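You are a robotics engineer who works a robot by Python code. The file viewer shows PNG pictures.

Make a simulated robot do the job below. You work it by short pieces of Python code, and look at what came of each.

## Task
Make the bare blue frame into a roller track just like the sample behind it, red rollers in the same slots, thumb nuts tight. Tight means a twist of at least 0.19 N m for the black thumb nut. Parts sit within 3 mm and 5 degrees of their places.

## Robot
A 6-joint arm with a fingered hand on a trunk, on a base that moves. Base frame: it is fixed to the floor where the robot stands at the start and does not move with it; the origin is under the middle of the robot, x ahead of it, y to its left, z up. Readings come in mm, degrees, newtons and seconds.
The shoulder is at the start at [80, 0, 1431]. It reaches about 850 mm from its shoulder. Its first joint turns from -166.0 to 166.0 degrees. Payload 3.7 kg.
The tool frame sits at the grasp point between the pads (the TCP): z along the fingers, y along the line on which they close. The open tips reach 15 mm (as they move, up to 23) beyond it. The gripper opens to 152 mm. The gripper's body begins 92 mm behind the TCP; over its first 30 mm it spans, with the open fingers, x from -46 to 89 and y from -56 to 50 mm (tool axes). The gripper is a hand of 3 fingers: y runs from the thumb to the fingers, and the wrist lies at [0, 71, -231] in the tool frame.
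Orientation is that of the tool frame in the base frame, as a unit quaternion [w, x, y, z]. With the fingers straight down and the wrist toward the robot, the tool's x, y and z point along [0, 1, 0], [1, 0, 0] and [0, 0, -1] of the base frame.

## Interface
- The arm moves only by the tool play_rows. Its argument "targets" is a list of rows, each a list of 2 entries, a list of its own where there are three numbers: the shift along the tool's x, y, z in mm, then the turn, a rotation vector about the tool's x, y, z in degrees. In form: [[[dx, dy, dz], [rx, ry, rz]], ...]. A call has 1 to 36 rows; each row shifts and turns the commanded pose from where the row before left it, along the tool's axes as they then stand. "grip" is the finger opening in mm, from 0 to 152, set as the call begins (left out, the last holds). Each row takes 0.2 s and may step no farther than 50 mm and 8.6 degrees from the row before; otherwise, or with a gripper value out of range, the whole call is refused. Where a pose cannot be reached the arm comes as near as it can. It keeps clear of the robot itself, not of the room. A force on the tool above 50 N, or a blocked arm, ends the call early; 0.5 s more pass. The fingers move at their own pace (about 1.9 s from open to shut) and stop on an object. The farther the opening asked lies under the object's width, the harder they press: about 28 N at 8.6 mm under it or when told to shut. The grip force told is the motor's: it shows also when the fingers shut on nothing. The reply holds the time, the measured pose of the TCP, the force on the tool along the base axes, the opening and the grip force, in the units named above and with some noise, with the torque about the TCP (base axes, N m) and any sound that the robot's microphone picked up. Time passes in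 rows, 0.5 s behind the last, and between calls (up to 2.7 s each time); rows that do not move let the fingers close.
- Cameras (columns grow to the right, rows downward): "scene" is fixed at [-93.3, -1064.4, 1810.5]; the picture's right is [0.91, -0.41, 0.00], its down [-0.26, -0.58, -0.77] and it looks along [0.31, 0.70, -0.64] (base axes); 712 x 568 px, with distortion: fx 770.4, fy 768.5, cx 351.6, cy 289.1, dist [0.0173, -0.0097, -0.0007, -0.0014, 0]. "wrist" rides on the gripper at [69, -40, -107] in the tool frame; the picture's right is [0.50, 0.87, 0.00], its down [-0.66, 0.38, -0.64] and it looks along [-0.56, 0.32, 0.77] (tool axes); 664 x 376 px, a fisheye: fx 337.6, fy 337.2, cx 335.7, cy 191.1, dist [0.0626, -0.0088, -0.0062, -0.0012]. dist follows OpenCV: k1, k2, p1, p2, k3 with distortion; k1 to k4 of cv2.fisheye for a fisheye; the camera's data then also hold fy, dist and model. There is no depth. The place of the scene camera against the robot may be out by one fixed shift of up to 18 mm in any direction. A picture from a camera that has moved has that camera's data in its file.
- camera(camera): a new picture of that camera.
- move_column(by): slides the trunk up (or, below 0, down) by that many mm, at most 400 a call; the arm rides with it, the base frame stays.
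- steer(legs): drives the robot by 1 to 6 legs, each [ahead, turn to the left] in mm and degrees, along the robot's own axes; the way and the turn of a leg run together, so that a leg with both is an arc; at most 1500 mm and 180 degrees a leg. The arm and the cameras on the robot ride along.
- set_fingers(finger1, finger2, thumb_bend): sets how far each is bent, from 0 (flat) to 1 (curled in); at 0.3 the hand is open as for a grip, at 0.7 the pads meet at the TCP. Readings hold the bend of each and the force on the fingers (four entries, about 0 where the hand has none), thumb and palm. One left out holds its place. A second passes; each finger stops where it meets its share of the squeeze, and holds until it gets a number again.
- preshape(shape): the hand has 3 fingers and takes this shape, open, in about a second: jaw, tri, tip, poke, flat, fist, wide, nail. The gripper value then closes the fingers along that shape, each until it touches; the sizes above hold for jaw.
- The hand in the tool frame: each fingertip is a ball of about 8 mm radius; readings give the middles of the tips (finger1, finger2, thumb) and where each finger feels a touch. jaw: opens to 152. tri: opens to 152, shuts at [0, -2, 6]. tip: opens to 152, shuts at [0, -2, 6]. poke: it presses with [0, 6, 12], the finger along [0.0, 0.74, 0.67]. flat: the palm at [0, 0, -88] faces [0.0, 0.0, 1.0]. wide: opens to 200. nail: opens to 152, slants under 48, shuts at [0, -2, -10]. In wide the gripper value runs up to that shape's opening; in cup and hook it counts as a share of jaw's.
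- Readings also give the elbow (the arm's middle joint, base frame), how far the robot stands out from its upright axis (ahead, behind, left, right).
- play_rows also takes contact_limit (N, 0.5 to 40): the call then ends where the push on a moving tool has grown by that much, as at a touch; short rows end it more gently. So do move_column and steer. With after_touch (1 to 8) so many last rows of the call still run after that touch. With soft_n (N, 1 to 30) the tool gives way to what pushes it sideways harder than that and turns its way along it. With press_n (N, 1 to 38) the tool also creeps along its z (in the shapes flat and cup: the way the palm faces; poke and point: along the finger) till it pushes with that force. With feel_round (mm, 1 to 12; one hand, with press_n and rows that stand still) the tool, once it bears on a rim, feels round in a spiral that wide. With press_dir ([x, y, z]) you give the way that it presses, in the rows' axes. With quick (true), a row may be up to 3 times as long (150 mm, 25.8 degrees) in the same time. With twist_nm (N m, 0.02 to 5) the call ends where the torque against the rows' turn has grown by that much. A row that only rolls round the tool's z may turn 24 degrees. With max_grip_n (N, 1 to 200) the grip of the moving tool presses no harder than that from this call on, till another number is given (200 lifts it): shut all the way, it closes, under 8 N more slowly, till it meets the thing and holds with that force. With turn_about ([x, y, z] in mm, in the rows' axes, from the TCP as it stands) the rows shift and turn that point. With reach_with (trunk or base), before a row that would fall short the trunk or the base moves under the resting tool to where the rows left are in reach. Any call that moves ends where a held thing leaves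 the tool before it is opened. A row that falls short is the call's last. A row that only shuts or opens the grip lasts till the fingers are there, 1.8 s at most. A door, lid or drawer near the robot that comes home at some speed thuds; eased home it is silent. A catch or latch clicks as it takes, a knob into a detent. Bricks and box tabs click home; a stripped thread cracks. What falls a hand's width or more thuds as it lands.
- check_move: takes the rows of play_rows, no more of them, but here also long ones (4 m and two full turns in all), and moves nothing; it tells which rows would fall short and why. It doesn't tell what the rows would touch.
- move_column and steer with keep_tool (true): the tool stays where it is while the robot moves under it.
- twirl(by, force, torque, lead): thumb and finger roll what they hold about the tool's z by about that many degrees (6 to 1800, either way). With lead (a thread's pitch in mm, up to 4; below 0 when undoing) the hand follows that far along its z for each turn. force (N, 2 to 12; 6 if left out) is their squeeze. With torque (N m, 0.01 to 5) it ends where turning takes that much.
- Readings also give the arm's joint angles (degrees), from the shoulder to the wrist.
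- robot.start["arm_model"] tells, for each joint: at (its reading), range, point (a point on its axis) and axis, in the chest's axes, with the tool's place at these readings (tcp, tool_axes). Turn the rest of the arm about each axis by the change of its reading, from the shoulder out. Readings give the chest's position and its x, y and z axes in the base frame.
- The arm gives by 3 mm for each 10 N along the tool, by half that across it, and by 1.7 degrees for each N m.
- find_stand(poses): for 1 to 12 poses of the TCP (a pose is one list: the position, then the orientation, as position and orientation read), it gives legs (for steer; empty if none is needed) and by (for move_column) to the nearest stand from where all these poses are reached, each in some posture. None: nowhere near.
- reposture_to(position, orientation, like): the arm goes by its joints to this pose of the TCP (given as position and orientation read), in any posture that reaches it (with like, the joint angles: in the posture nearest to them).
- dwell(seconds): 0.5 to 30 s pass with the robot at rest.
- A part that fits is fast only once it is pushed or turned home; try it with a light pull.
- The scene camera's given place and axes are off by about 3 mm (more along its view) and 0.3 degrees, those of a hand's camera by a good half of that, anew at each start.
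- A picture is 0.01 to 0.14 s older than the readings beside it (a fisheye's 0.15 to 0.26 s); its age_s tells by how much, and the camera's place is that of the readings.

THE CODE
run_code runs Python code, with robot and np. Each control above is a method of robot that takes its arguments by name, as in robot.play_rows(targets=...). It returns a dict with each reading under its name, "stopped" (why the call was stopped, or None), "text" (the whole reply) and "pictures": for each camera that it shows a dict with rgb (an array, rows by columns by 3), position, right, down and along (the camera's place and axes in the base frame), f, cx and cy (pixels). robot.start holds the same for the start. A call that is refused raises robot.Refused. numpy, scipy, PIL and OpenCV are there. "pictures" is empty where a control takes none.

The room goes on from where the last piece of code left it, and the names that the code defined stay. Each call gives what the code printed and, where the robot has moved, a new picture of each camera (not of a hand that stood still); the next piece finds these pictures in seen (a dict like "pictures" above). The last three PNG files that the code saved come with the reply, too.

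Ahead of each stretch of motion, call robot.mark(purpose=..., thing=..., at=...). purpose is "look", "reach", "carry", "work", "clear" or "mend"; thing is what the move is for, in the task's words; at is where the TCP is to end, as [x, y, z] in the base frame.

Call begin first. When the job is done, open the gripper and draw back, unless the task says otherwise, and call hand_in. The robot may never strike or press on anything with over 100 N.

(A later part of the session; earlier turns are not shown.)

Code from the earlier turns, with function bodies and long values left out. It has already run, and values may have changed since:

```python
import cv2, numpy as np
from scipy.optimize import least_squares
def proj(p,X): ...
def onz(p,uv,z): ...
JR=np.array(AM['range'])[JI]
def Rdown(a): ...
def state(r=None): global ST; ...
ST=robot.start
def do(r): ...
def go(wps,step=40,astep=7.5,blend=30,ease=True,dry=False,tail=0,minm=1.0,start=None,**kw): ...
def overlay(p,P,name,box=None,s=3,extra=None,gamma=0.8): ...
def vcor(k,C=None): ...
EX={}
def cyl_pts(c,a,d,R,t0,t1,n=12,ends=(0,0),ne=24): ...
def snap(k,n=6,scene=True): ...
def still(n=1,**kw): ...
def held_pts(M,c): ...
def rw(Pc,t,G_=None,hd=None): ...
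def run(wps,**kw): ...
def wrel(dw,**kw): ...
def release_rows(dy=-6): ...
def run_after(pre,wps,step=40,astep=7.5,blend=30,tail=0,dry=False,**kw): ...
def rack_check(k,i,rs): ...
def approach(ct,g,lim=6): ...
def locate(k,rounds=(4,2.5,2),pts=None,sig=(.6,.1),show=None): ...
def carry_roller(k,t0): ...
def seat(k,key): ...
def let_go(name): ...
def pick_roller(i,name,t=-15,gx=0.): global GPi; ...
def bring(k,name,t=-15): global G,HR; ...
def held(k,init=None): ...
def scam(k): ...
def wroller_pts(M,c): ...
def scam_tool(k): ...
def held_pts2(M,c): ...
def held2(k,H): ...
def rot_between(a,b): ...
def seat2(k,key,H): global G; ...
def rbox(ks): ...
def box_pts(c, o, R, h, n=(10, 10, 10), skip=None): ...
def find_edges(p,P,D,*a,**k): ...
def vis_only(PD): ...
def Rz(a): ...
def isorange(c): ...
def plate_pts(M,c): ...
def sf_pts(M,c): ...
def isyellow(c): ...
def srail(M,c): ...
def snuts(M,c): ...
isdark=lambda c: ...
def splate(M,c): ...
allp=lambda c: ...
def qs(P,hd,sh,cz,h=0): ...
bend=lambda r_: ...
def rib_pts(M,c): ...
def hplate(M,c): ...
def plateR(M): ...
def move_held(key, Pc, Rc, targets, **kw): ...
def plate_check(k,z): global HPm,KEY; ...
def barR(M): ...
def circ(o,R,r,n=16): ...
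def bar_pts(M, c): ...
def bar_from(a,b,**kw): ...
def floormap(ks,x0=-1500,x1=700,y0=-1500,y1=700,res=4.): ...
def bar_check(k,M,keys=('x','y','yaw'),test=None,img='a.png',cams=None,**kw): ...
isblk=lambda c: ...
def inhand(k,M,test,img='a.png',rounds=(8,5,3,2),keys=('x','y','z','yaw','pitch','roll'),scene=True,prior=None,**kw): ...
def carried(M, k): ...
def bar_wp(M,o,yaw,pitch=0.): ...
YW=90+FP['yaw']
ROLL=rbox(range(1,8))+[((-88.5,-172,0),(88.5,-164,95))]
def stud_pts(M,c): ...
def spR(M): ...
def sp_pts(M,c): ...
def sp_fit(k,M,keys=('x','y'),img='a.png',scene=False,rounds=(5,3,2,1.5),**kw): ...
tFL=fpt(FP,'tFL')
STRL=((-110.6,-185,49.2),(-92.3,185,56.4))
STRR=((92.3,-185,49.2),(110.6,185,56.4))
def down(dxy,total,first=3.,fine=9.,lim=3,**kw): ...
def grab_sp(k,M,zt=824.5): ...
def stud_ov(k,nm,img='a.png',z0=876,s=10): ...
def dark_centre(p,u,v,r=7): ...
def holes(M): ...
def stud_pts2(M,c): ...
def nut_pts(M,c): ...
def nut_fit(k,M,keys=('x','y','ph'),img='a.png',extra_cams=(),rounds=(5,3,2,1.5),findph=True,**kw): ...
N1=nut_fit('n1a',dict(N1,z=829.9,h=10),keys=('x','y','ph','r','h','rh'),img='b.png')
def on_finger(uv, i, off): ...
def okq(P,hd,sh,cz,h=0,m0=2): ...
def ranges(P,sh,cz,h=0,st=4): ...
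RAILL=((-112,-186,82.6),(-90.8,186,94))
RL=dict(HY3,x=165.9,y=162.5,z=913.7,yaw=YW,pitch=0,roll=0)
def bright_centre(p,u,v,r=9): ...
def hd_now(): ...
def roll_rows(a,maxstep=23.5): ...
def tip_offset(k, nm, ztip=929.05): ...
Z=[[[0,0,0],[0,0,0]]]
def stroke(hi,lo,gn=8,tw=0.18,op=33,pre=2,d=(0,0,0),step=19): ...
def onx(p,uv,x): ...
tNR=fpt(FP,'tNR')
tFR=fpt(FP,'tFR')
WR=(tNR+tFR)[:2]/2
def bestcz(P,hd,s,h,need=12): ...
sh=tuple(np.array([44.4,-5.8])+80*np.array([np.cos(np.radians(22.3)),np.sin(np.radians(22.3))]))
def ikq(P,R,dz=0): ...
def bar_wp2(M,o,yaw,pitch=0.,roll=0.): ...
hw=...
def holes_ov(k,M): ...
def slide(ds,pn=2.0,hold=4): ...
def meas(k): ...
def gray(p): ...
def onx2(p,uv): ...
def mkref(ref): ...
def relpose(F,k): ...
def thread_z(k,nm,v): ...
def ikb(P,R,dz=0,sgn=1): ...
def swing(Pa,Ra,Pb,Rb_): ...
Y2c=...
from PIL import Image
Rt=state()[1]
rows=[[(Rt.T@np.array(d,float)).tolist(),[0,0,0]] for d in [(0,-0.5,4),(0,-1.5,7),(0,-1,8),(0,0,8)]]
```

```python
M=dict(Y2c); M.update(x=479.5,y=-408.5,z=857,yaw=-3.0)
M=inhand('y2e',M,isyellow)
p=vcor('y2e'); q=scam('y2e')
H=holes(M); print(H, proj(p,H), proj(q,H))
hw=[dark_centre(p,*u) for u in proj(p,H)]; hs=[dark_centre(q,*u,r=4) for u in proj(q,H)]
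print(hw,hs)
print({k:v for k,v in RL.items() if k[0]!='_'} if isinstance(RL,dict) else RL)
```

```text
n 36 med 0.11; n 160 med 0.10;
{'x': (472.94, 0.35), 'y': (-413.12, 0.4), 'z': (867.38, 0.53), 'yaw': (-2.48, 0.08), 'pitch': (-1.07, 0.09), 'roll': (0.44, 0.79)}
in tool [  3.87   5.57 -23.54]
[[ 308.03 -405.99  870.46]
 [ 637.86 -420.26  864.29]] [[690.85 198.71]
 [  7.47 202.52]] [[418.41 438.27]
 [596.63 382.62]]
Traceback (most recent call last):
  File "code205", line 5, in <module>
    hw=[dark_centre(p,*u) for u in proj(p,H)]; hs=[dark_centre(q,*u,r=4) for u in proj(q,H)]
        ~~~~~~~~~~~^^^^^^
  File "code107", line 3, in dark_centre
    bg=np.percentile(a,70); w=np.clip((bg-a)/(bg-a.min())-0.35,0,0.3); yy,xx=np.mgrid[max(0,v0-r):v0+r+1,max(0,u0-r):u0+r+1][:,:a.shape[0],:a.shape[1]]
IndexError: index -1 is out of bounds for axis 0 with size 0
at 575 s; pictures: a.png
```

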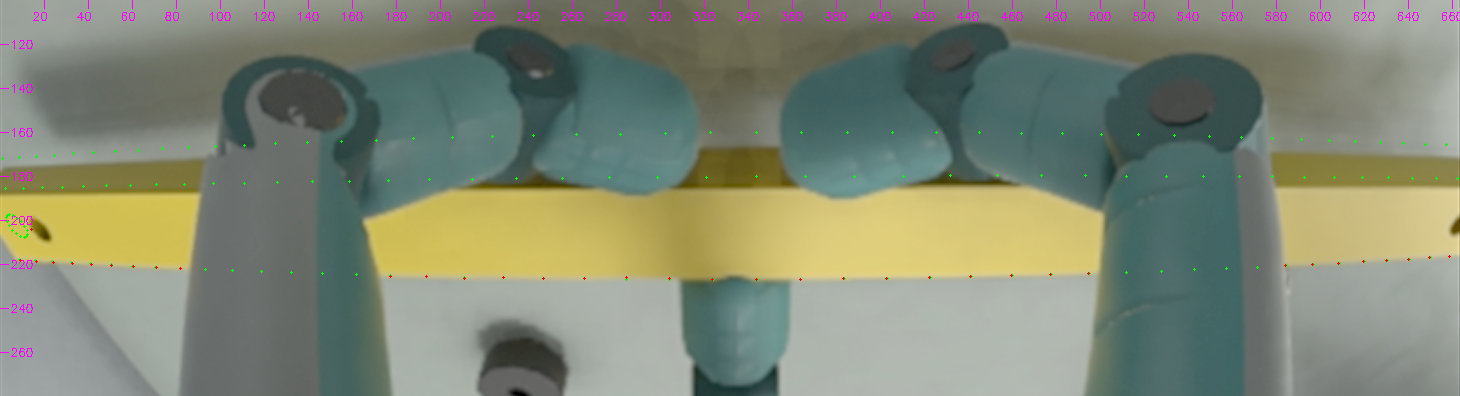

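```python
hwL=dark_centre(p,18,205); hs=[dark_centre(q,419,438,r=4),dark_centre(q,597,383,r=4)]
print(hwL,hs)
def ex(m):
    H=holes(m); return np.r_[(proj(p,H[1:])[0]-hwL)/0.3,(proj(p,H[:1])[0]-[662.5,202])/1.0,(proj(q,H)-np.array(hs)).ravel()/0.7]
M=dict(Y2c); M.update(x=479.5,y=-408.5,z=857,yaw=-3.0)
ks=['x','y','z','yaw','pitch']
s=least_squares(lambda x: ex({**M,**dict(zip(ks,x))}),[M[k] for k in ks]); M.update(zip(ks,s.x)); print(s.x,s.fun)
M=inhand('y2e',M,isyellow,rounds=(4,3,2,2),extra=ex)
print(ex(M))
```

```text
[ 18.37 204.59] [array([418.38, 438.13]), array([596.82, 383.04])]
[ 478.97 -403.73  857.91   -2.89   -0.57] [-0.17 -0.34  0.04 -0.99 -0.2  -2.12 -1.98 -2.08]
 n 97 med 0.15; n 95 med 1.27;
{'x': (478.03, 0.22), 'y': (-403.97, 0.1), 'z': (858.29, 0.12), 'yaw': (-3.01, 0.04), 'pitch': (-0.49, 0.05), 'roll': (0.36, 0.26)}
in tool [ -6.55   6.44 -14.44]
[-1.01 -0.76  1.11 -0.74 -0.98 -2.01 -2.2  -1.86]
at 575 s; pictures: a.png
```

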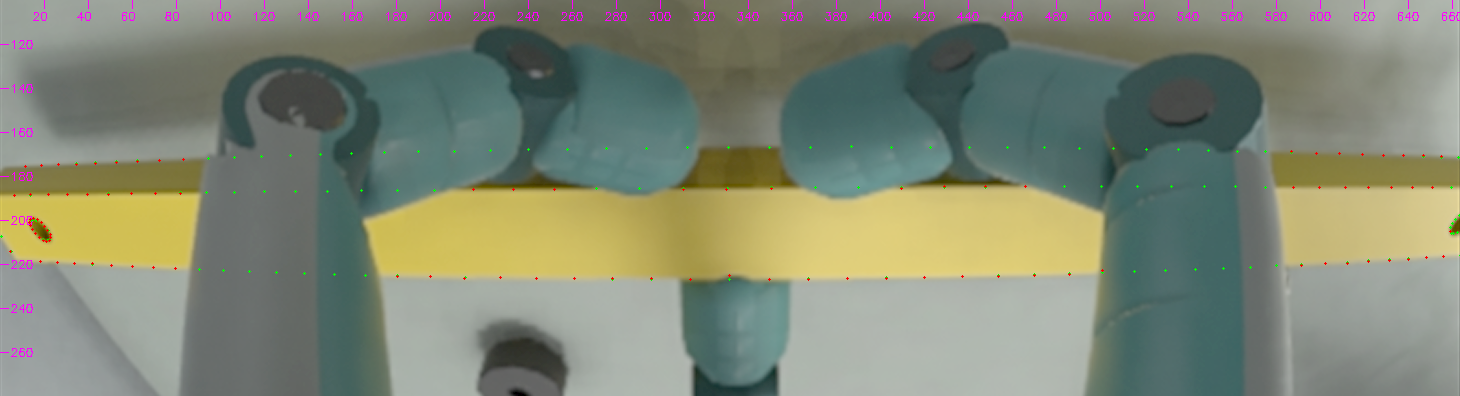

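```python
Y2=M
print(bar_wp2(Y2,(WR[0],WR[1],946),YW), WR, YW)
r=do(robot.move_column(by=170))
print(ST['fingertips'],ST['finger forces'],ST['trunk travel left (down, up)'])
pe,Re=bar_wp2(Y2,(WR[0],WR[1],948),YW)
wps=[((470,-250,1020),Rdown(172)),((420,-30,1015),Rdown(212)),((pe[0]+2,pe[1]-15,990),Rdown(236)),(pe,Re)]
rows=go(wps,dry=2,step=42)
print(robot.check_move(targets=rows)['text'])
```

```text
(array([377.71, 162.06, 931.63]), array([[ 0.85, -0.52,  0.01],
       [-0.52, -0.85,  0.01],
       [-0.  , -0.01, -1.  ]])) [368.68 159.85] 89.25831464892181
t 577.2 stop None | p [479.7, -414.0, 1012.4] hd -213.79 z [0.002, 0.001, -1.0] | F [0.6, -0.6, -0.5] M [-0.02, -0.01, 0.02] | w 24.0 gf 10.2 [4.1, 10.3, 0.0, 0.0, 6.3, 0.0] | cz 1474.7
[[15.2, 8.9, -12.0], [-21.5, 12.6, -10.0], [0.2, -15.8, -10.6]] [4.1, 10.3, 0.0, 0.0, 6.3, 0.0] [-835.0, 5.0]
[ 479. -400. 1013.] tilt 0 [ 75.  36.  68.  14. -66. 158.]
[ 477. -372. 1014.] tilt 0 [ 73.  32.  75.  16. -70. 156.]
[ 475. -331. 1016.] tilt 0 [ 71.  26.  85.  18. -75. 153.]
[ 472. -289. 1018.] tilt 0 [ 68.  22.  93.  20. -80. 151.]
[ 468. -248. 1020.] tilt 0 [ 65.  18. 100.  22. -84. 149.]
[ 460. -207. 1019.] tilt 0 [ 63.  13. 106.  24. -87. 146.]
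[ 451. -166. 1018.] tilt 0 [ 59.   9. 112.  27. -90. 143.]
[ 442. -126. 1017.] tilt 0 [ 56.   5. 117.  28. -92. 141.]
[ 433.  -85. 1016.] tilt 0 [ 51.   2. 121.  30. -94. 139.]
[ 423.  -45. 1015.] tilt 0 [ 45.  -1. 124.  31. -95. 138.]
[ 414.   -4. 1011.] tilt 0 [ 38.  -4. 127.  30. -94. 138.]
[ 405.   36. 1006.] tilt 0 [ 31.  -7. 128.  29. -92. 139.]
[ 396.   76. 1000.] tilt 0 [ 22.  -8. 128.  28. -89. 141.]
[387. 117. 994.] tilt 0 [ 13.  -9. 127.  26. -87. 143.]
[379. 150. 973.] tilt 0 [  6. -10. 123.  25. -81. 143.]
[378. 158. 947.] tilt 1 [  4. -10. 118.  25. -75. 141.]
[378. 162. 934.] tilt 1 [  4. -10. 115.  26. -73. 140.]
rows 17 audit (14.0, 9.7, 1132)
every row is in reach
fingertips at the last pose, as now bent (base frame): [[389.0, 147.0, 949.0], [355.0, 163.0, 947.0], [389.0, 176.0, 948.0]]
at 577 s; pictures: scene, wrist
```

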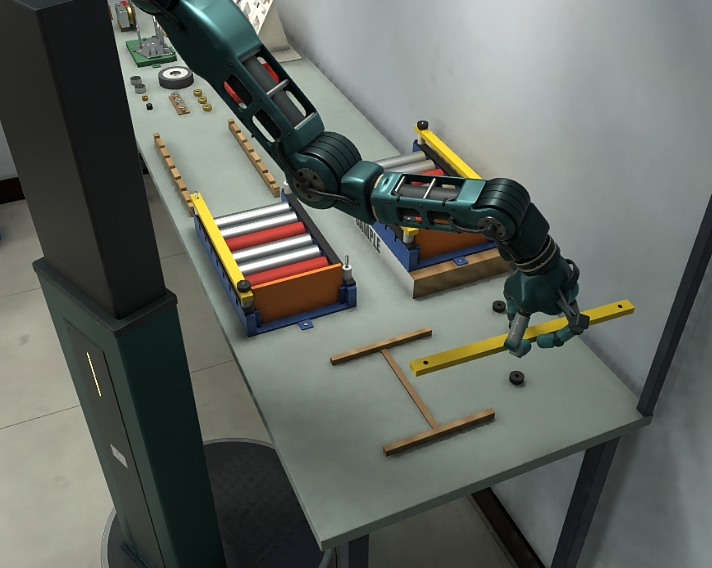

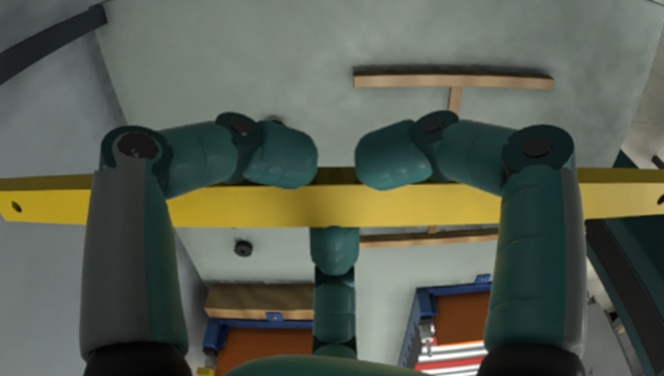

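```python
r=go(wps,step=42,tail=2)
print(ST['fingertips'],ST['finger forces'])
snap('y2f')
EX['y2f']=ROLL+[STRL,RAILL,STRR]
locate('y2f',sig=(1.2,.15),show='b.png')
```

```text
t 581.5 stop None | p [381.0, 162.4, 937.5] hd -121.69 z [0.006, 0.013, -1.0] | F [0.1, -0.3, -1.2] M [0.0, -0.03, 0.01] | w 23.8 gf 10.2 [3.2, 10.3, 0.0, 0.0, 6.9, 0.0] | cz 1474.7
[[15.2, 8.9, -12.0], [-22.8, 11.8, -9.5], [0.1, -15.4, -10.0]] [3.2, 10.3, 0.0, 0.0, 6.9, 0.0]
y2f cam-read [ 0.22  1.11 -2.07] [-0.07  0.08  0.12]
y2f edges 80 med 0.29 view [ 0.27  1.16 -0.11  0.17  0.03 -0.08]
at 582 s; pictures: scene, wrist, b.png
```

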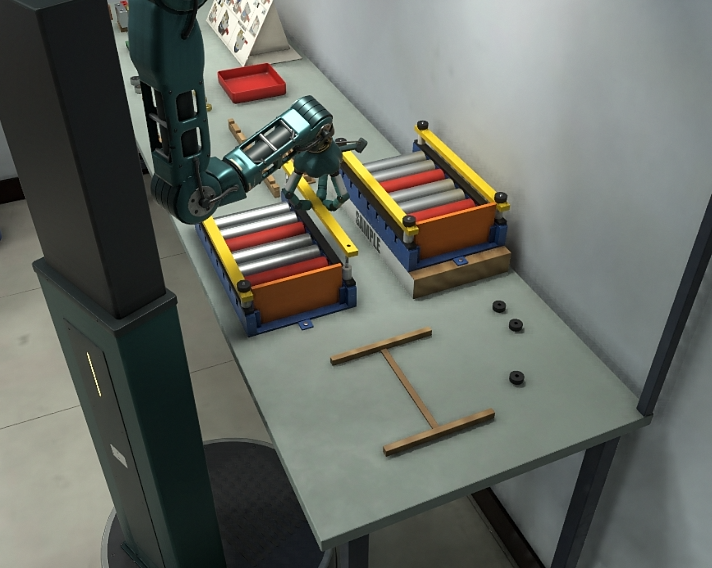

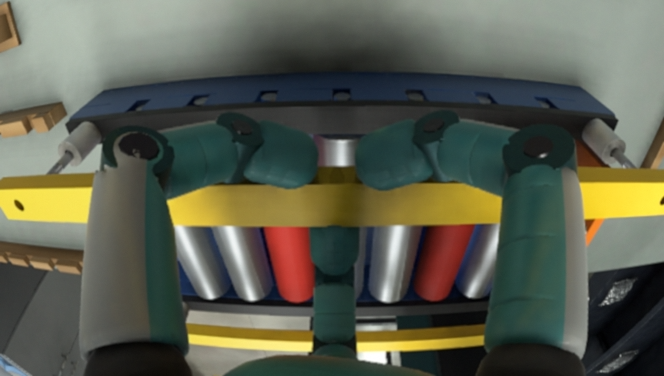

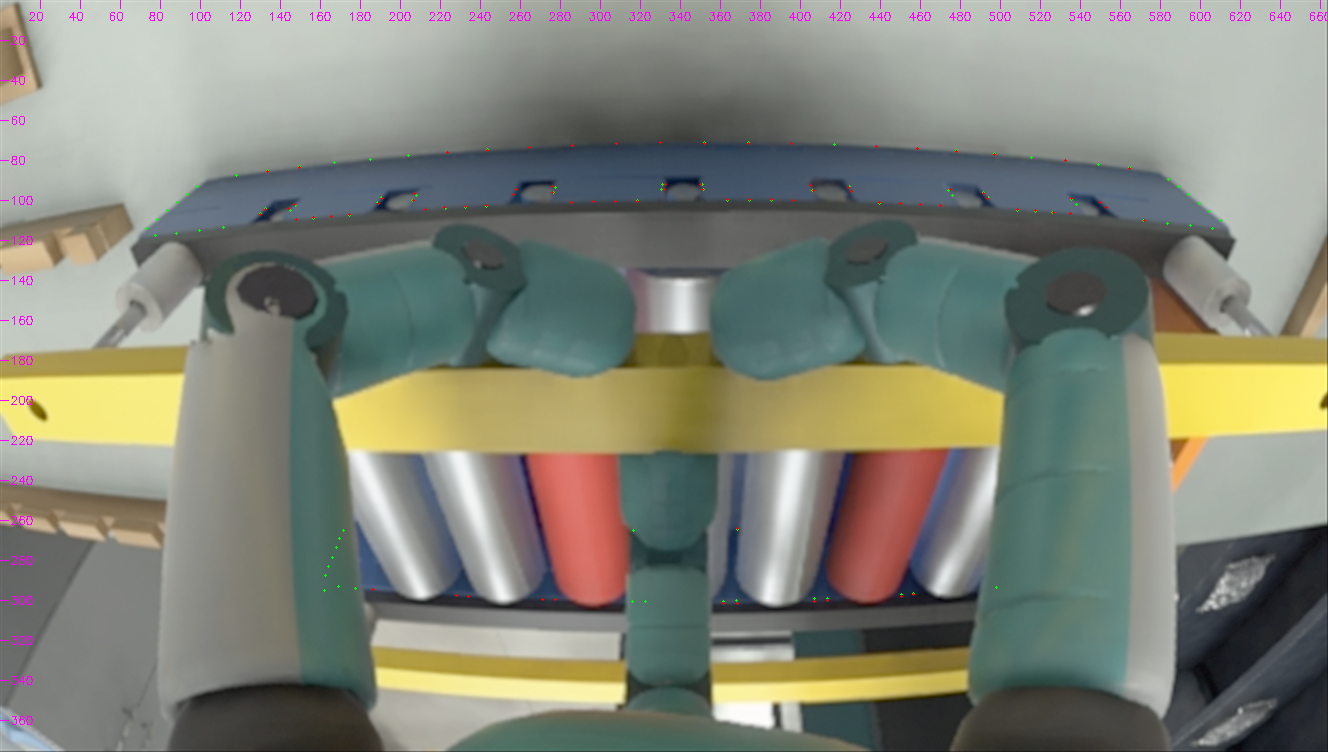

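```python
def railfit(k,M0,img='a.png',usescene=True):
    M=carried(M0,k); p=vcor(k); q=scam(k); H=holes(M)
    uL=proj(p,H[1:])[0]; hwL=dark_centre(p,*uL); hwL=dark_centre(p,*hwL)
    hs=dark_centre(q,*proj(q,H[:1])[0],r=4); hs=dark_centre(q,*hs,r=4)
    def ex(m):
        H=holes(m); return np.r_[(proj(p,H[1:])[0]-hwL)/0.25]
    M=inhand(k,M,isyellow,img=img,rounds=(4,3,2,2),extra=ex,scene=False)
    H=holes(M); print('holes',H[0],H[1]); print('err NR',H[0]-tNR,'FR',H[1]-tFR); print('scene near hole seen',hs,'model',proj(q,H[:1])[0],'-> on its z',onz(q,hs,H[0][2]))
    return M
Y2f=railfit('y2f',Y2)
```

```text
n 97 med 0.15;
{'x': (372.19, 0.32), 'y': (161.04, 0.91), 'z': (951.51, 0.38), 'yaw': (89.61, 0.12), 'pitch': (-0.07, 0.14), 'roll': (1.26, 0.34)}
in tool [ -6.29   5.56 -14.54]
holes [371.06  -4.06 951.71] [373.33 326.13 951.3 ]
err NR [ 4.51  1.18 22.66] FR [ 2.51  1.2  22.25]
scene near hole seen [345.68 247.99] model [348.53 245.04] -> on its z [[362.44 -10.3  951.71]]
at 582 s; pictures: a.png
```

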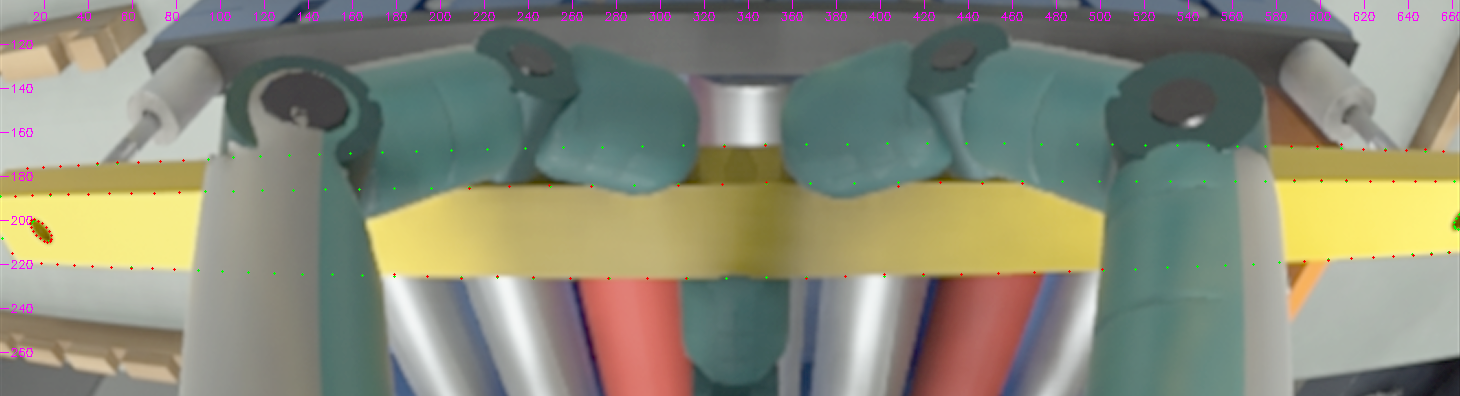

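```python
def holes_ov2(k,M,img='a.png'):
    p=vcor(k); q=scam(k)
    def PP(c): return np.vstack([vis_only(bar_pts(M,c))]+[cyl_pts(c,(t[0],t[1],902),(0,0,1),3,0,27,n=10)[0] for t in (tNR,tFR)])
    out=[]
    for cam,X,w,s in ((p,tFR-[0,0,4],40,6.5),(p,tNR-[0,0,10],32,8.125),(q,tNR+[0,0,5],20,13)):
        u=proj(cam,[X])[0].astype(int); u[0]=np.clip(u[0],w,cam['rgb'].shape[1]-w); overlay(cam,PP(cam['position']),'t.png',(u[0]-w,u[1]-w,u[0]+w,u[1]+w),s,gamma=0.6); out.append(np.array(Image.open('t.png'))[:520,:520])
    Image.fromarray(np.hstack(out)).save(img)
holes_ov2('y2f',Y2f)
```

```text
at 582 s; pictures: t.png, a.png
```

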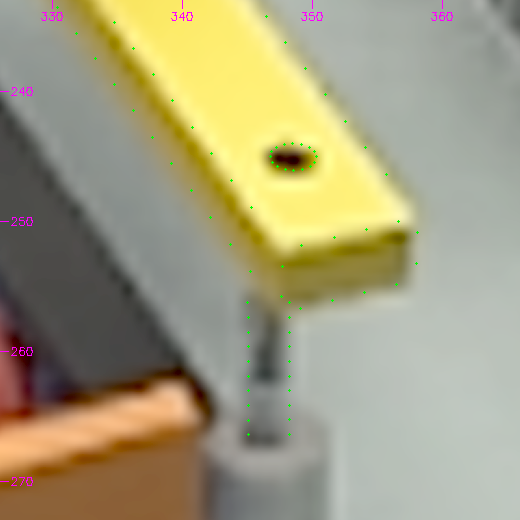

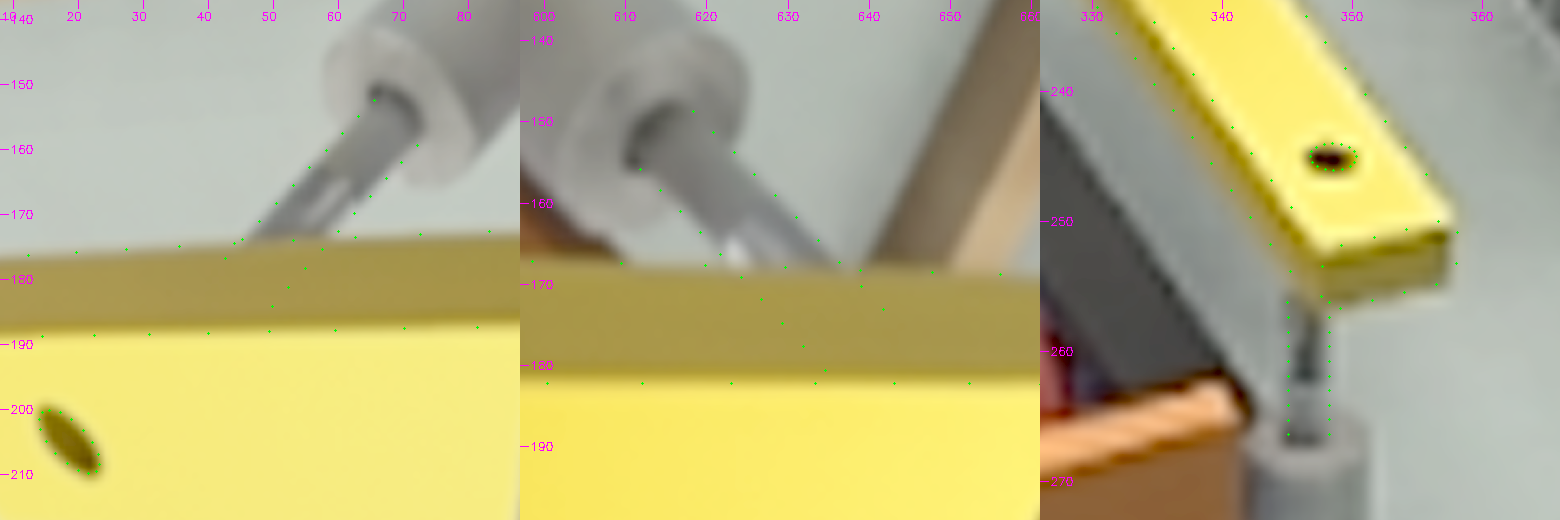

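```python
Pc=np.array([Y2f[a] for a in 'xyz']); Rc=barR(Y2f)
Rt_=barR(dict(yaw=YW,pitch=0,roll=0.5))
r=move_held('y2f',Pc,Rc,[((Pc+[WR[0],WR[1],944.5])/2,Rt_),((WR[0],WR[1],944.5),Rt_)],tail=2)
snap('y2g'); EX['y2g']=ROLL+[STRL,RAILL,STRR]; locate('y2g',sig=(1.2,.15))
Y2g=railfit('y2g',Y2f,img='b.png'); holes_ov2('y2g',Y2g)
```

```text
t 582.8 stop None | p [377.3, 161.1, 930.9] hd -122.27 z [0.016, 0.018, -1.0] | F [-0.6, -0.1, -0.8] M [-0.03, -0.02, 0.0] | w 23.8 gf 10.2 [3.0, 10.4, 0.0, 0.1, 7.3, 0.0] | cz 1474.7
y2g cam-read [-0.76  0.92 -0.92] [-0.13  0.2  -0.08]
y2g edges 79 med 0.27 view [-0.35  0.17  0.27  0.23 -0.01 -0.06]
 n 97 med 0.18;
{'x': (368.48, 0.32), 'y': (160.73, 0.93), 'z': (944.38, 0.39), 'yaw': (89.21, 0.12), 'pitch': (0.4, 0.14), 'roll': (0.56, 0.35)}
in tool [ -6.5    5.23 -14.53]
holes [366.2   -4.35 943.22] [370.76 325.81 945.54]
err NR [-0.34  0.88 14.17] FR [-0.06  0.87 16.48]
scene near hole seen [345.4  250.44] model [346.23 249.41] -> on its z [[363.46  -6.66 943.22]]
at 583 s; pictures: scene, wrist, b.png, t.png, a.png
```

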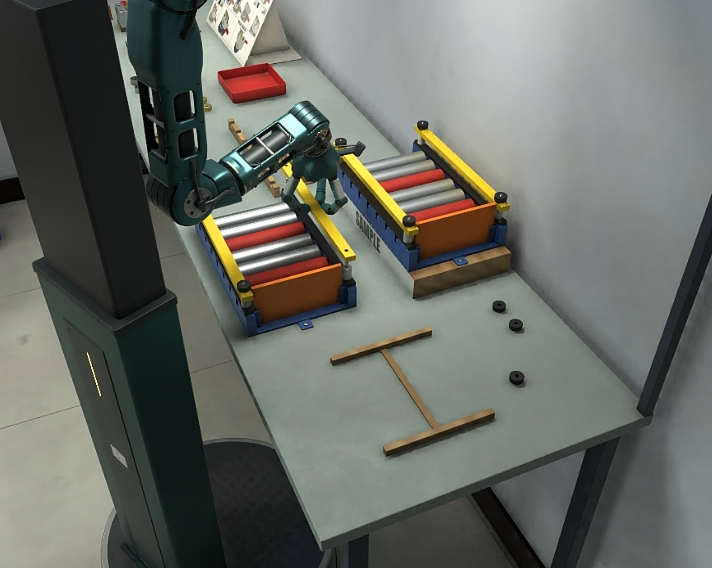

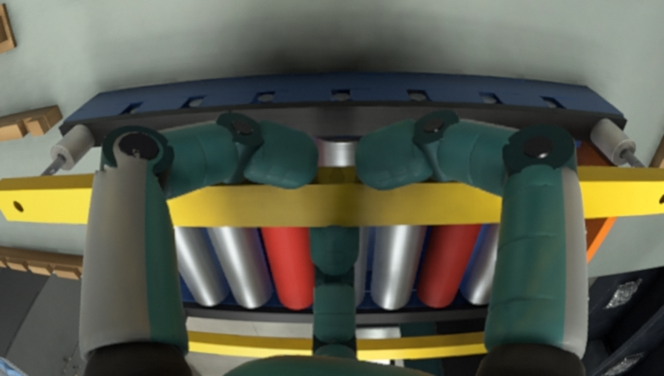

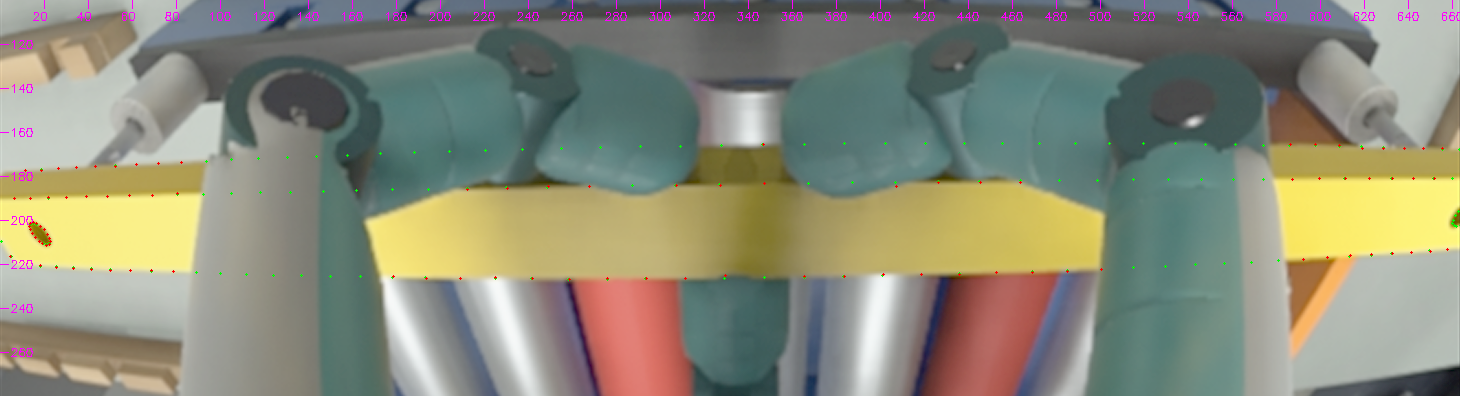

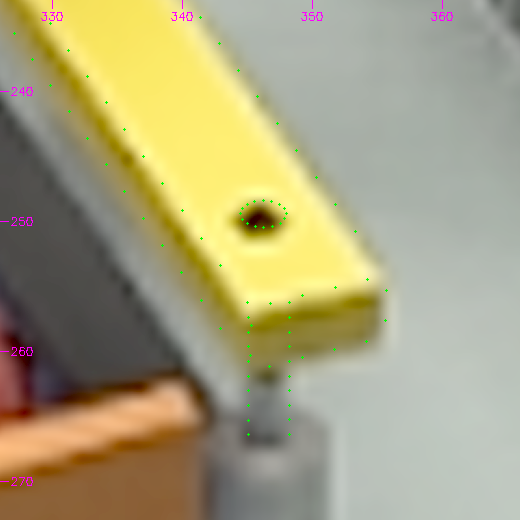

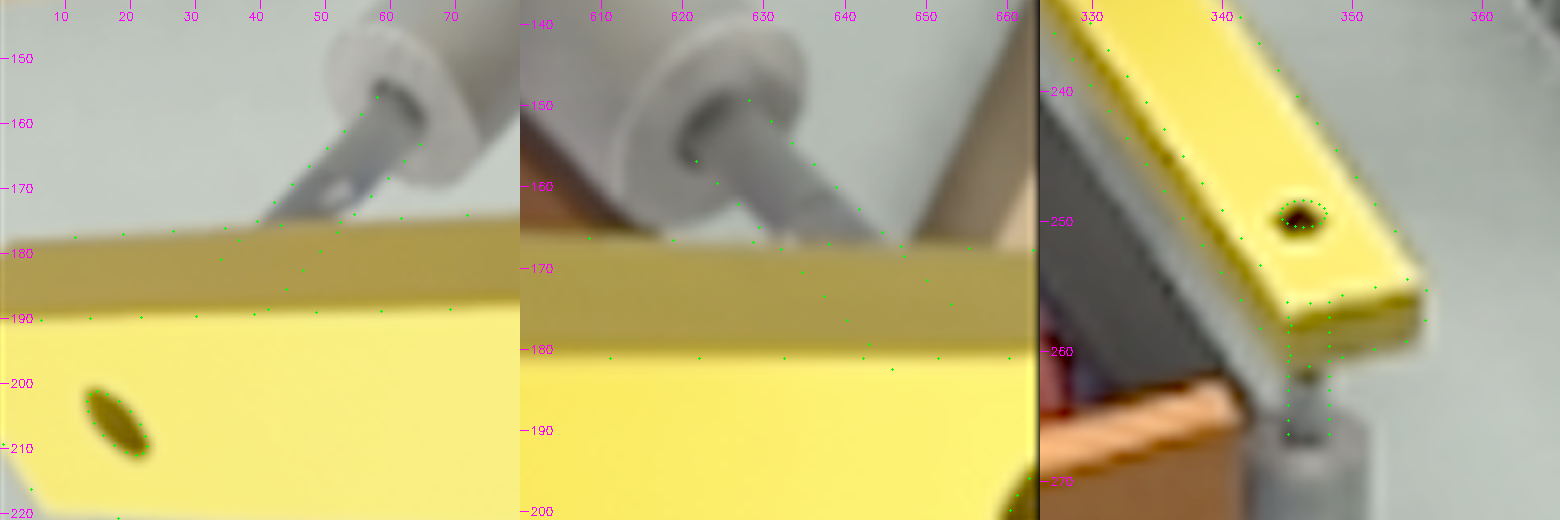

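```python
r=down((0.2,-0.5),31,first=1.5,fine=9,lim=3)
print(ST['fingertips'],ST['finger forces'])
```

```text
t 585.4 stop stopped in row 9: the force on the tool changed by as much as was asked; the commanded pose now lies on the row's line, as far along as the tool got | p [377.7, 160.7, 901.0] hd -122.16 z [0.019, 0.015, -1.0] | F [-0.1, 0.1, -0.3] M [0.0, 0.0, -0.03] | w 24.0 gf 9.5 [3.2, 10.7, 0.0, 0.0, 7.4, 0.0] | cz 1475.1
[[15.8, 8.9, -12.9], [-22.2, 12.8, -11.5], [-0.3, -15.7, -11.3]] [3.2, 10.7, 0.0, 0.0, 7.4, 0.0]
at 586 s; pictures: scene, wrist
```

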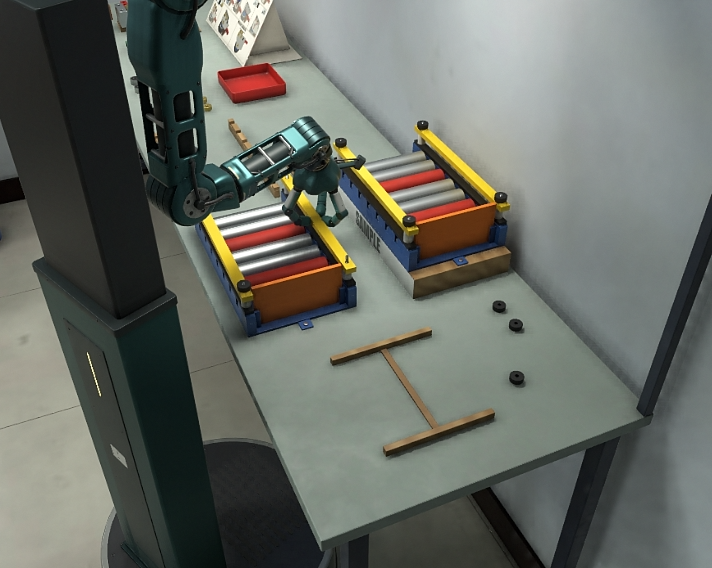

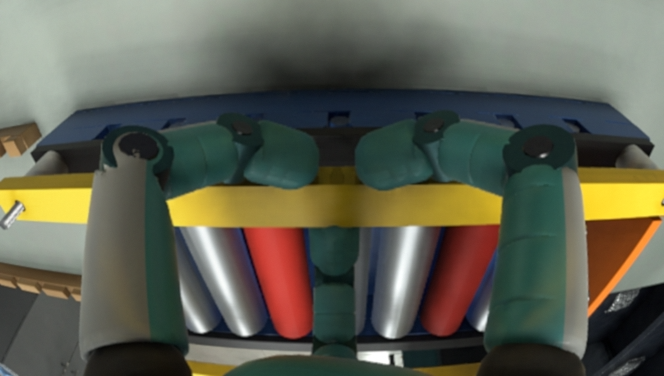

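```python
snap('y2h'); EX['y2h']=ROLL+[STRL,RAILL,STRR]; locate('y2h',sig=(1.2,.15))
M=inhand('y2h',carried(Y2g,'y2h'),isyellow,rounds=(3,2,2),scene=False,prior={'y':0.5}); print(holes(M))
for cz in (1300,1340,1380,1420,1475):
    print(cz)
    for nm,t in (('NR',tNR),('FR',tFR),('FL',tFL)): print('  ',nm,ranges((t[0],t[1],914),sh,cz,22.3),ranges((t[0],t[1],945),sh,cz,22.3))
    for nm,t in (('n2',(623.7,-152.2)),('n3',(622.7,-210.3)),('n4',(547.3,-326.3))): print('  ',nm,ranges((t[0],t[1],817),sh,cz,22.3))
```

```text
y2h cam-read [-1.62  1.82 -0.12] [-0.05 -0.24  0.08]
y2h edges 40 med 0.34 view [-0.04 -0.78 -0.02  0.12  0.06 -0.01]
 n 92 med 0.21;
{'x': (369.82, 0.26), 'y': (160.21, 0.45), 'z': (915.87, 0.32), 'yaw': (89.48, 0.1), 'pitch': (-0.37, 0.12), 'roll': (-0.3, 0.31)}
in tool [ -5.89   4.94 -15.74]
[[368.34  -4.88 916.94]
 [371.31 325.3  914.8 ]]
1300
   NR False False
   FR [(168, 216, 48), (244, 292, 48)] [(180, 216, 36), (244, 280, 36)]
   FL [(212, 248, 36), (276, 308, 32)] [(236, 244, 8), (276, 284, 8)]
   n2 [(64, 152, 88), (172, 256, 84)]
   n3 [(76, 144, 68), (164, 236, 72)]
   n4 [(60, 132, 72), (152, 220, 68)]
1340
   NR [(116, 160, 44), (184, 232, 48)] [(128, 132, 4), (216, 220, 4)]
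   FR [(156, 216, 60), (244, 304, 60)] [(164, 216, 52), (244, 296, 52)]
   FL [(196, 248, 52), (272, 324, 52)] [(208, 248, 40), (276, 312, 36)]
   n2 [(80, 152, 72), (168, 240, 72)]
   n3 [(92, 148, 56), (164, 216, 52)]
   n4 [(76, 132, 56), (148, 204, 56)]
1380
   NR [(104, 164, 60), (184, 244, 60)] [(112, 160, 48), (184, 236, 52)]
   FR [(144, 220, 76), (240, 316, 76)] [(152, 216, 64), (244, 308, 64)]
   FL [(184, 248, 64), (272, 336, 64)] [(196, 248, 52), (272, 328, 56)]
   n2 [(100, 152, 52), (168, 220, 52)]
   n3 [(116, 148, 32), (164, 196, 32)]
   n4 [(100, 132, 32), (148, 184, 36)]
1420
   NR [(92, 164, 72), (184, 256, 72)] [(100, 164, 64), (184, 248, 64)]
   FR [(132, 220, 88), (240, 324, 84)] [(144, 220, 76), (240, 316, 76)]
   FL [(176, 252, 76), (272, 348, 76)] [(184, 248, 64), (272, 336, 64)]
   n2 [(132, 152, 20), (168, 192, 24)]
   n3 False
   n4 False
1475
   NR [(76, 164, 88), (180, 268, 88)] [(84, 164, 80), (180, 260, 80)]
   FR [(116, 220, 104), (240, 344, 104)] [(128, 220, 92), (240, 332, 92)]
   FL [(160, 252, 92), (268, 0, 92)] [(168, 252, 84), (272, 352, 80)]
   n2 False
   n3 False
   n4 False
at 586 s; pictures: a.png
```

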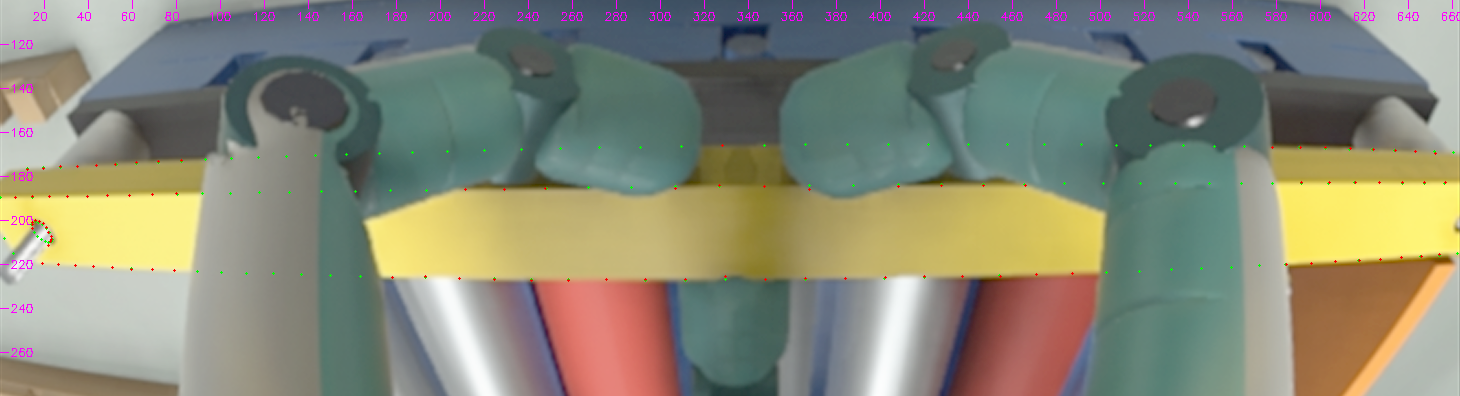

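```python
r=do(robot.play_rows(targets=[[[0,0,1.2],[0,0,0]]]*2,contact_limit=3))
am=robot.start['arm_model']; print(am)
print(JR)
```

```text
t 586.6 stop stopped in row 2: the force on the tool changed by as much as was asked; the commanded pose now lies on the row's line, as far along as the tool got | p [377.4, 160.6, 900.9] hd -122.16 z [0.019, 0.015, -1.0] | F [0.4, -0.2, -0.5] M [-0.01, 0.02, 0.02] | w 24.4 gf 10.1 [3.6, 11.1, 0.1, 0.0, 7.5, 0.1] | cz 1475.1
{'at': [-25.44, 76.88, 0.0, 2.29, 17.76, -115.17, 27.79], 'range': [[-164.0, 164.0], [-66.0, 124.0], [0.0, 0.0], [2.0, 147.0], [-164.0, 164.0], [-115.0, 55.0], [-172.0, 172.0]], 'point': [[79.9, -0.1, 98.3], [79.9, -0.1, 0.1], [170.0, 42.7, -23.2], [387.3, 146.1, -43.3], [455.6, 178.6, -93.4], [613.5, 253.6, -126.9], [568.5, 253.7, -180.5]], 'axis': [[0.0, 0.0001, -1.0], [0.4295, -0.9031, -0.0001], [0.0, 0.0, 0.0], [0.4295, -0.9031, -0.0001], [0.887, 0.4219, -0.1878], [0.3573, -0.8846, -0.2997], [-0.642, 0.0005, -0.7667]], 'slides': [False, False, False, False, False, False, False], 'tcp': [543.0, 253.7, -357.5], 'tool_axes': [[0.0002, 1.0, 0.0005], [1.0, -0.0002, 0.001], [0.001, 0.0005, -1.0]]}
[[-164.  164.]
 [ -66.  124.]
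 [   2.  147.]
 [-164.  164.]
 [-115.   55.]
 [-172.  172.]]
at 587 s; pictures: scene, wrist
```

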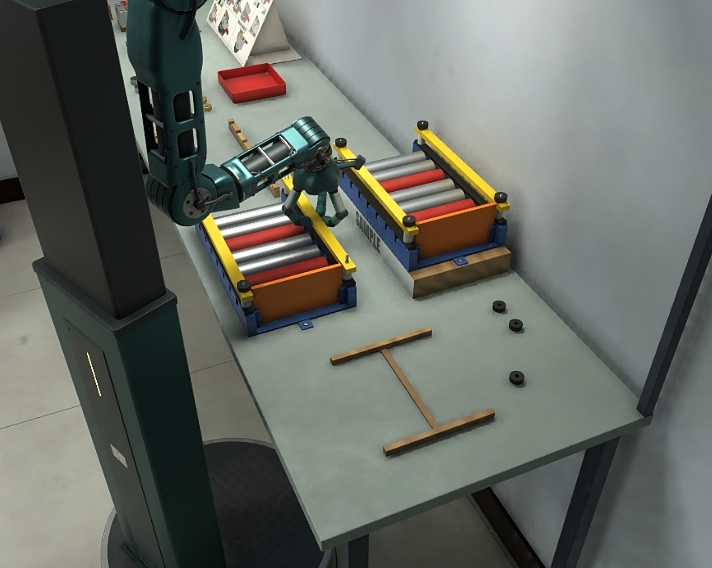

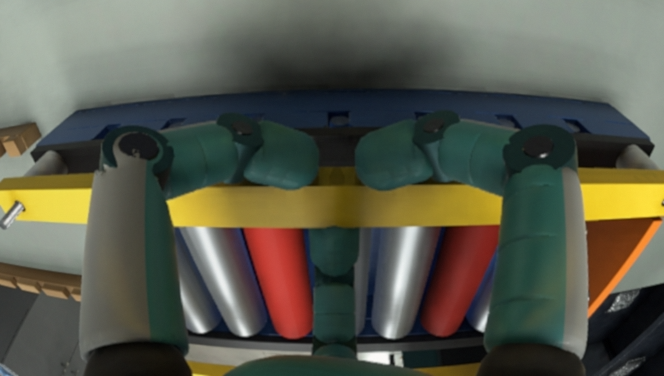

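```python
robot.mark(purpose='clear',thing='second yellow rail',at=[378,150,960])
r=still(2,grip=43)
N2=np.array([623.7,-152.2]); N3=np.array([622.7,-210.3]); N4=np.array([547.3,-326.3])
p_,R_=state()
wps=[((378,160,955),R_),((400,60,1000),Rdown(222)),((450,-90,1005),Rdown(196)),((560,-150,990),Rdown(182)),((N2[0],N2[1],960),Rdown(180))]
rows=go(wps,dry=2,step=45)
print(robot.check_move(targets=rows)['text'])
print(N1)
```

```text
t 588.0 stop None | p [377.5, 160.6, 900.8] hd -122.16 z [0.017, 0.016, -1.0] | F [-0.2, 0.6, -0.3] M [-0.01, 0.02, 0.01] | w 42.5 gf 0.0 [0.0, 0.0, 0.1, 0.0, 0.0, 0.0] | cz 1475.1
[378. 160. 915.] tilt 1 [  4. -11. 111.  27. -68. 138.]
[378. 158. 943.] tilt 1 [  4. -11. 117.  26. -73. 140.]
[385. 127. 970.] tilt 1 [ 11. -11. 123.  26. -80. 142.]
[394.  89. 987.] tilt 0 [ 19. -10. 126.  26. -85. 142.]
[404.  50. 999.] tilt 0 [ 27.  -8. 127.  27. -89. 142.]
[ 417.   10. 1002.] tilt 0 [ 35.  -5. 125.  27. -90. 142.]
[ 430.  -31. 1003.] tilt 0 [ 41.  -2. 123.  27. -90. 142.]
[ 444.  -71. 1004.] tilt 0 [ 47.   1. 119.  26. -89. 143.]
[ 472. -102. 1002.] tilt 0 [ 49.   6. 112.  24. -86. 146.]
[ 509. -122.  997.] tilt 0 [ 48.  12. 103.  22. -81. 149.]
[ 546. -142.  991.] tilt 0 [ 48.  18.  93.  19. -75. 152.]
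[ 585. -151.  978.] tilt 0 [ 46.  24.  80.  17. -68. 154.]
[ 611. -152.  966.] tilt 0 [ 45.  29.  70.  17. -62. 154.]
[ 624. -152.  960.] tilt 0 [ 44.  31.  64.  16. -59. 154.]
rows 14 audit (17.9, 12.7, 1132)
every row is in reach
fingertips at the last pose, as now bent (base frame): [[610.0, -176.0, 971.0], [609.0, -124.0, 970.0], [654.0, -151.0, 971.0]]
{'x': 307.1497786571745, 'y': -312.0455325964274, 'z': 829.9, 'r': 12.982417012761896, 'h': 10.273230773669885, 'rh': 3.515033917866497, 'ph': 13.58467707953076, '_ed': [(array([ 1,  2,  3,  4,  5,  6,  8, 10, 12, 14, 16, 18, 20, 22, 24, 26, 28, 30, 32, 34, 36, 38, 40, 42, 44, 46, 47, 48, 49, 50, 51, 52, 53, 54, 55, 56, 57, 58, 59, 60,
       61, 62, 63, 64, 65, 66, 67, 68, 69, 70, 71, 72, 73, 74, 75, 76, 77, 78, 79, 80, 81, 82, 83]), array([[305.98, 128.31],
       [302.  , 143.19],
       [305.09, 131.5 ],
       [301.03, 146.43],
       [303.83, 134.49],
       [301.43, 153.24],
       [302.12, 156.46],
       [303.14, 159.55],
       [306.79, 164.92],
       [309.22, 167.4 ],
       [311.75, 169.73],
       [317.85, 172.81],
       [321.36, 173.92],
       [324.84, 175.11],
       [331.89, 175.4 ],
       [335.6 , 175.14],
       [339.35, 175.14],
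       [346.58, 173.56],
       [349.21, 171.13],
       [351.99, 168.87],
       [356.51, 164.03],
       [358.28, 161.25],
       [359.61, 158.19],
       [361.59, 151.84],
       [360.85, 148.63],
       [360.78, 145.29],
       [358.58, 133.1 ],
       [356.41, 139.92],
       [356.05, 127.  ],
       [354.11, 137.13],
       [352.78, 125.27],
       [351.66, 134.4 ],
       [350.78, 122.37],
       [345.79, 130.14],
       [345.07, 118.5 ],
       [341.99, 128.83],
       [341.47, 117.26],
       [338.16, 127.51],
       [337.92, 115.87],
       [330.26, 126.61],
       [330.45, 114.86],
       [326.21, 127.35],
       [326.64, 115.58],
       [322.11, 127.65],
       [322.81, 116.13],
       [315.03, 130.71],
       [315.98, 118.77],
       [311.99, 133.02],
       [313.  , 120.84],
       [309.03, 135.37],
       [310.17, 123.06],
       [325.63, 147.07],
       [323.71, 150.33],
       [323.09, 153.73],
       [325.02, 156.84],
       [328.54, 158.59],
       [332.6 , 158.78],
       [336.29, 157.43],
       [338.98, 154.82],
       [339.75, 151.14],
       [337.84, 147.61],
       [333.85, 146.13],
       [329.56, 145.33]]), array([[-0.93, -0.36],
       [-0.93, -0.36],
       [-0.93, -0.36],
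       [-0.93, -0.36],
       [-0.93, -0.36],
       [-0.97,  0.25],
       [-0.97,  0.25],
       [-0.97,  0.25],
       [-0.69,  0.73],
       [-0.69,  0.73],
       [-0.69,  0.73],
       [-0.29,  0.96],
       [-0.29,  0.96],
       [-0.29,  0.96],
       [ 0.12,  0.99],
       [ 0.12,  0.99],
       [ 0.12,  0.99],
       [ 0.54,  0.84],
       [ 0.54,  0.84],
       [ 0.54,  0.84],
       [ 0.89,  0.46],
       [ 0.89,  0.46],
       [ 0.89,  0.46],
       [ 0.99, -0.13],
       [ 0.99, -0.13],
       [ 0.99, -0.13],
       [ 0.99, -0.13],
       [ 0.74, -0.67],
       [ 0.75, -0.66],
       [ 0.74, -0.67],
       [ 0.75, -0.66],
       [ 0.74, -0.67],
       [ 0.75, -0.66],
       [ 0.32, -0.95],
       [ 0.33, -0.95],
       [ 0.32, -0.95],
       [ 0.33, -0.95],
       [ 0.32, -0.95],
       [ 0.32, -0.95],
       [-0.14, -0.99],
       [-0.14, -0.99],
       [-0.14, -0.99],
       [-0.14, -0.99],
       [-0.14, -0.99],
       [-0.14, -0.99],
       [-0.59, -0.81],
       [-0.59, -0.8 ],
       [-0.59, -0.81],
       [-0.59, -0.8 ],
       [-0.59, -0.81],
       [-0.6 , -0.8 ],
       [-0.59, -0.81],
       [-0.93, -0.37],
       [-0.97,  0.24],
       [-0.69,  0.72],
       [-0.28,  0.96],
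       [ 0.15,  0.99],
       [ 0.57,  0.82],
       [ 0.92,  0.4 ],
       [ 0.98, -0.2 ],
       [ 0.71, -0.71],
       [ 0.29, -0.96],
       [-0.15, -0.99]]))], '_g': array([-3.2 ,  0.34, 13.54])}
at 588 s; pictures: scene, wrist
```

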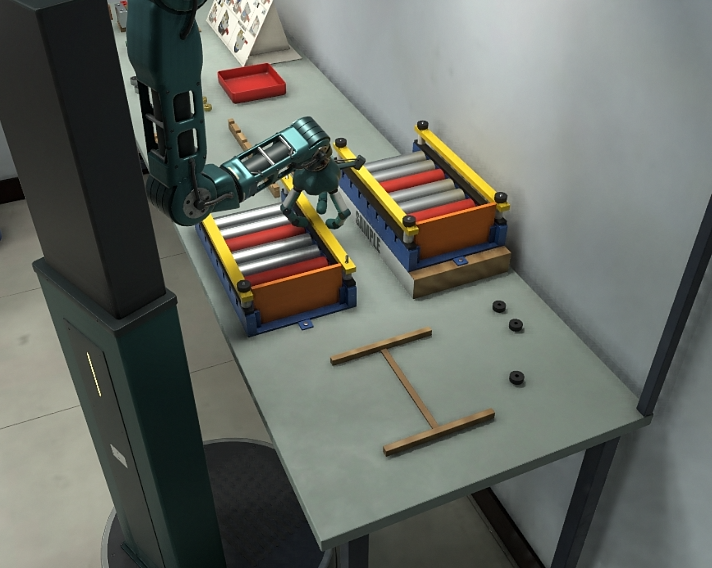

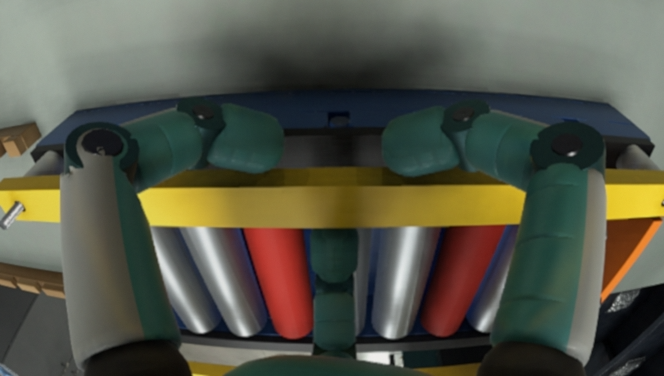

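```python
robot.mark(purpose='reach',thing='black thumb nut',at=[623.7,-152.2,818])
wps[0]=((374,160,955),R_)
r=run(wps,step=45)
r=do(robot.move_column(by=-113))
snap('n2a')
NB={k:v for k,v in N1.items() if k[0]!='_'}; NB.update(tx=0,ty=0)
Mn=nut_fit('n2a',dict(NB,x=N2[0],y=N2[1]),rounds=(9,5,3,2))
```

```text
rows 14 audit (17.9, 12.7, 1132)
t 591.2 stop None | p [622.5, -151.6, 961.0] hd -180.00 z [0.003, 0.0, -1.0] | F [-0.4, -0.1, 0.1] M [-0.02, -0.01, 0.0] | w 42.2 gf 0.1 [0.0, 0.0, 0.0, 0.0, 0.0, 0.0] | cz 1475.1
t 593.2 stop None | p [624.0, -150.2, 848.1] hd -180.00 z [0.006, -0.003, -1.0] | F [0.2, 0.1, 0.1] M [0.0, -0.01, 0.0] | w 42.2 gf 0.0 [0.0, 0.1, 0.1, 0.0, 0.0, 0.0] | cz 1362.4
n2a cam-read [-0.61 -0.86 -0.6 ] [-0.02 -0.01 -0.07]
 n 63 med 0.25;
{'x': (621.88, 0.05), 'y': (-149.06, 0.05), 'ph': (19.44, 1.75)}
in tool [-1.62  1.91 17.89]
at 593 s; pictures: scene, wrist, a.png
```

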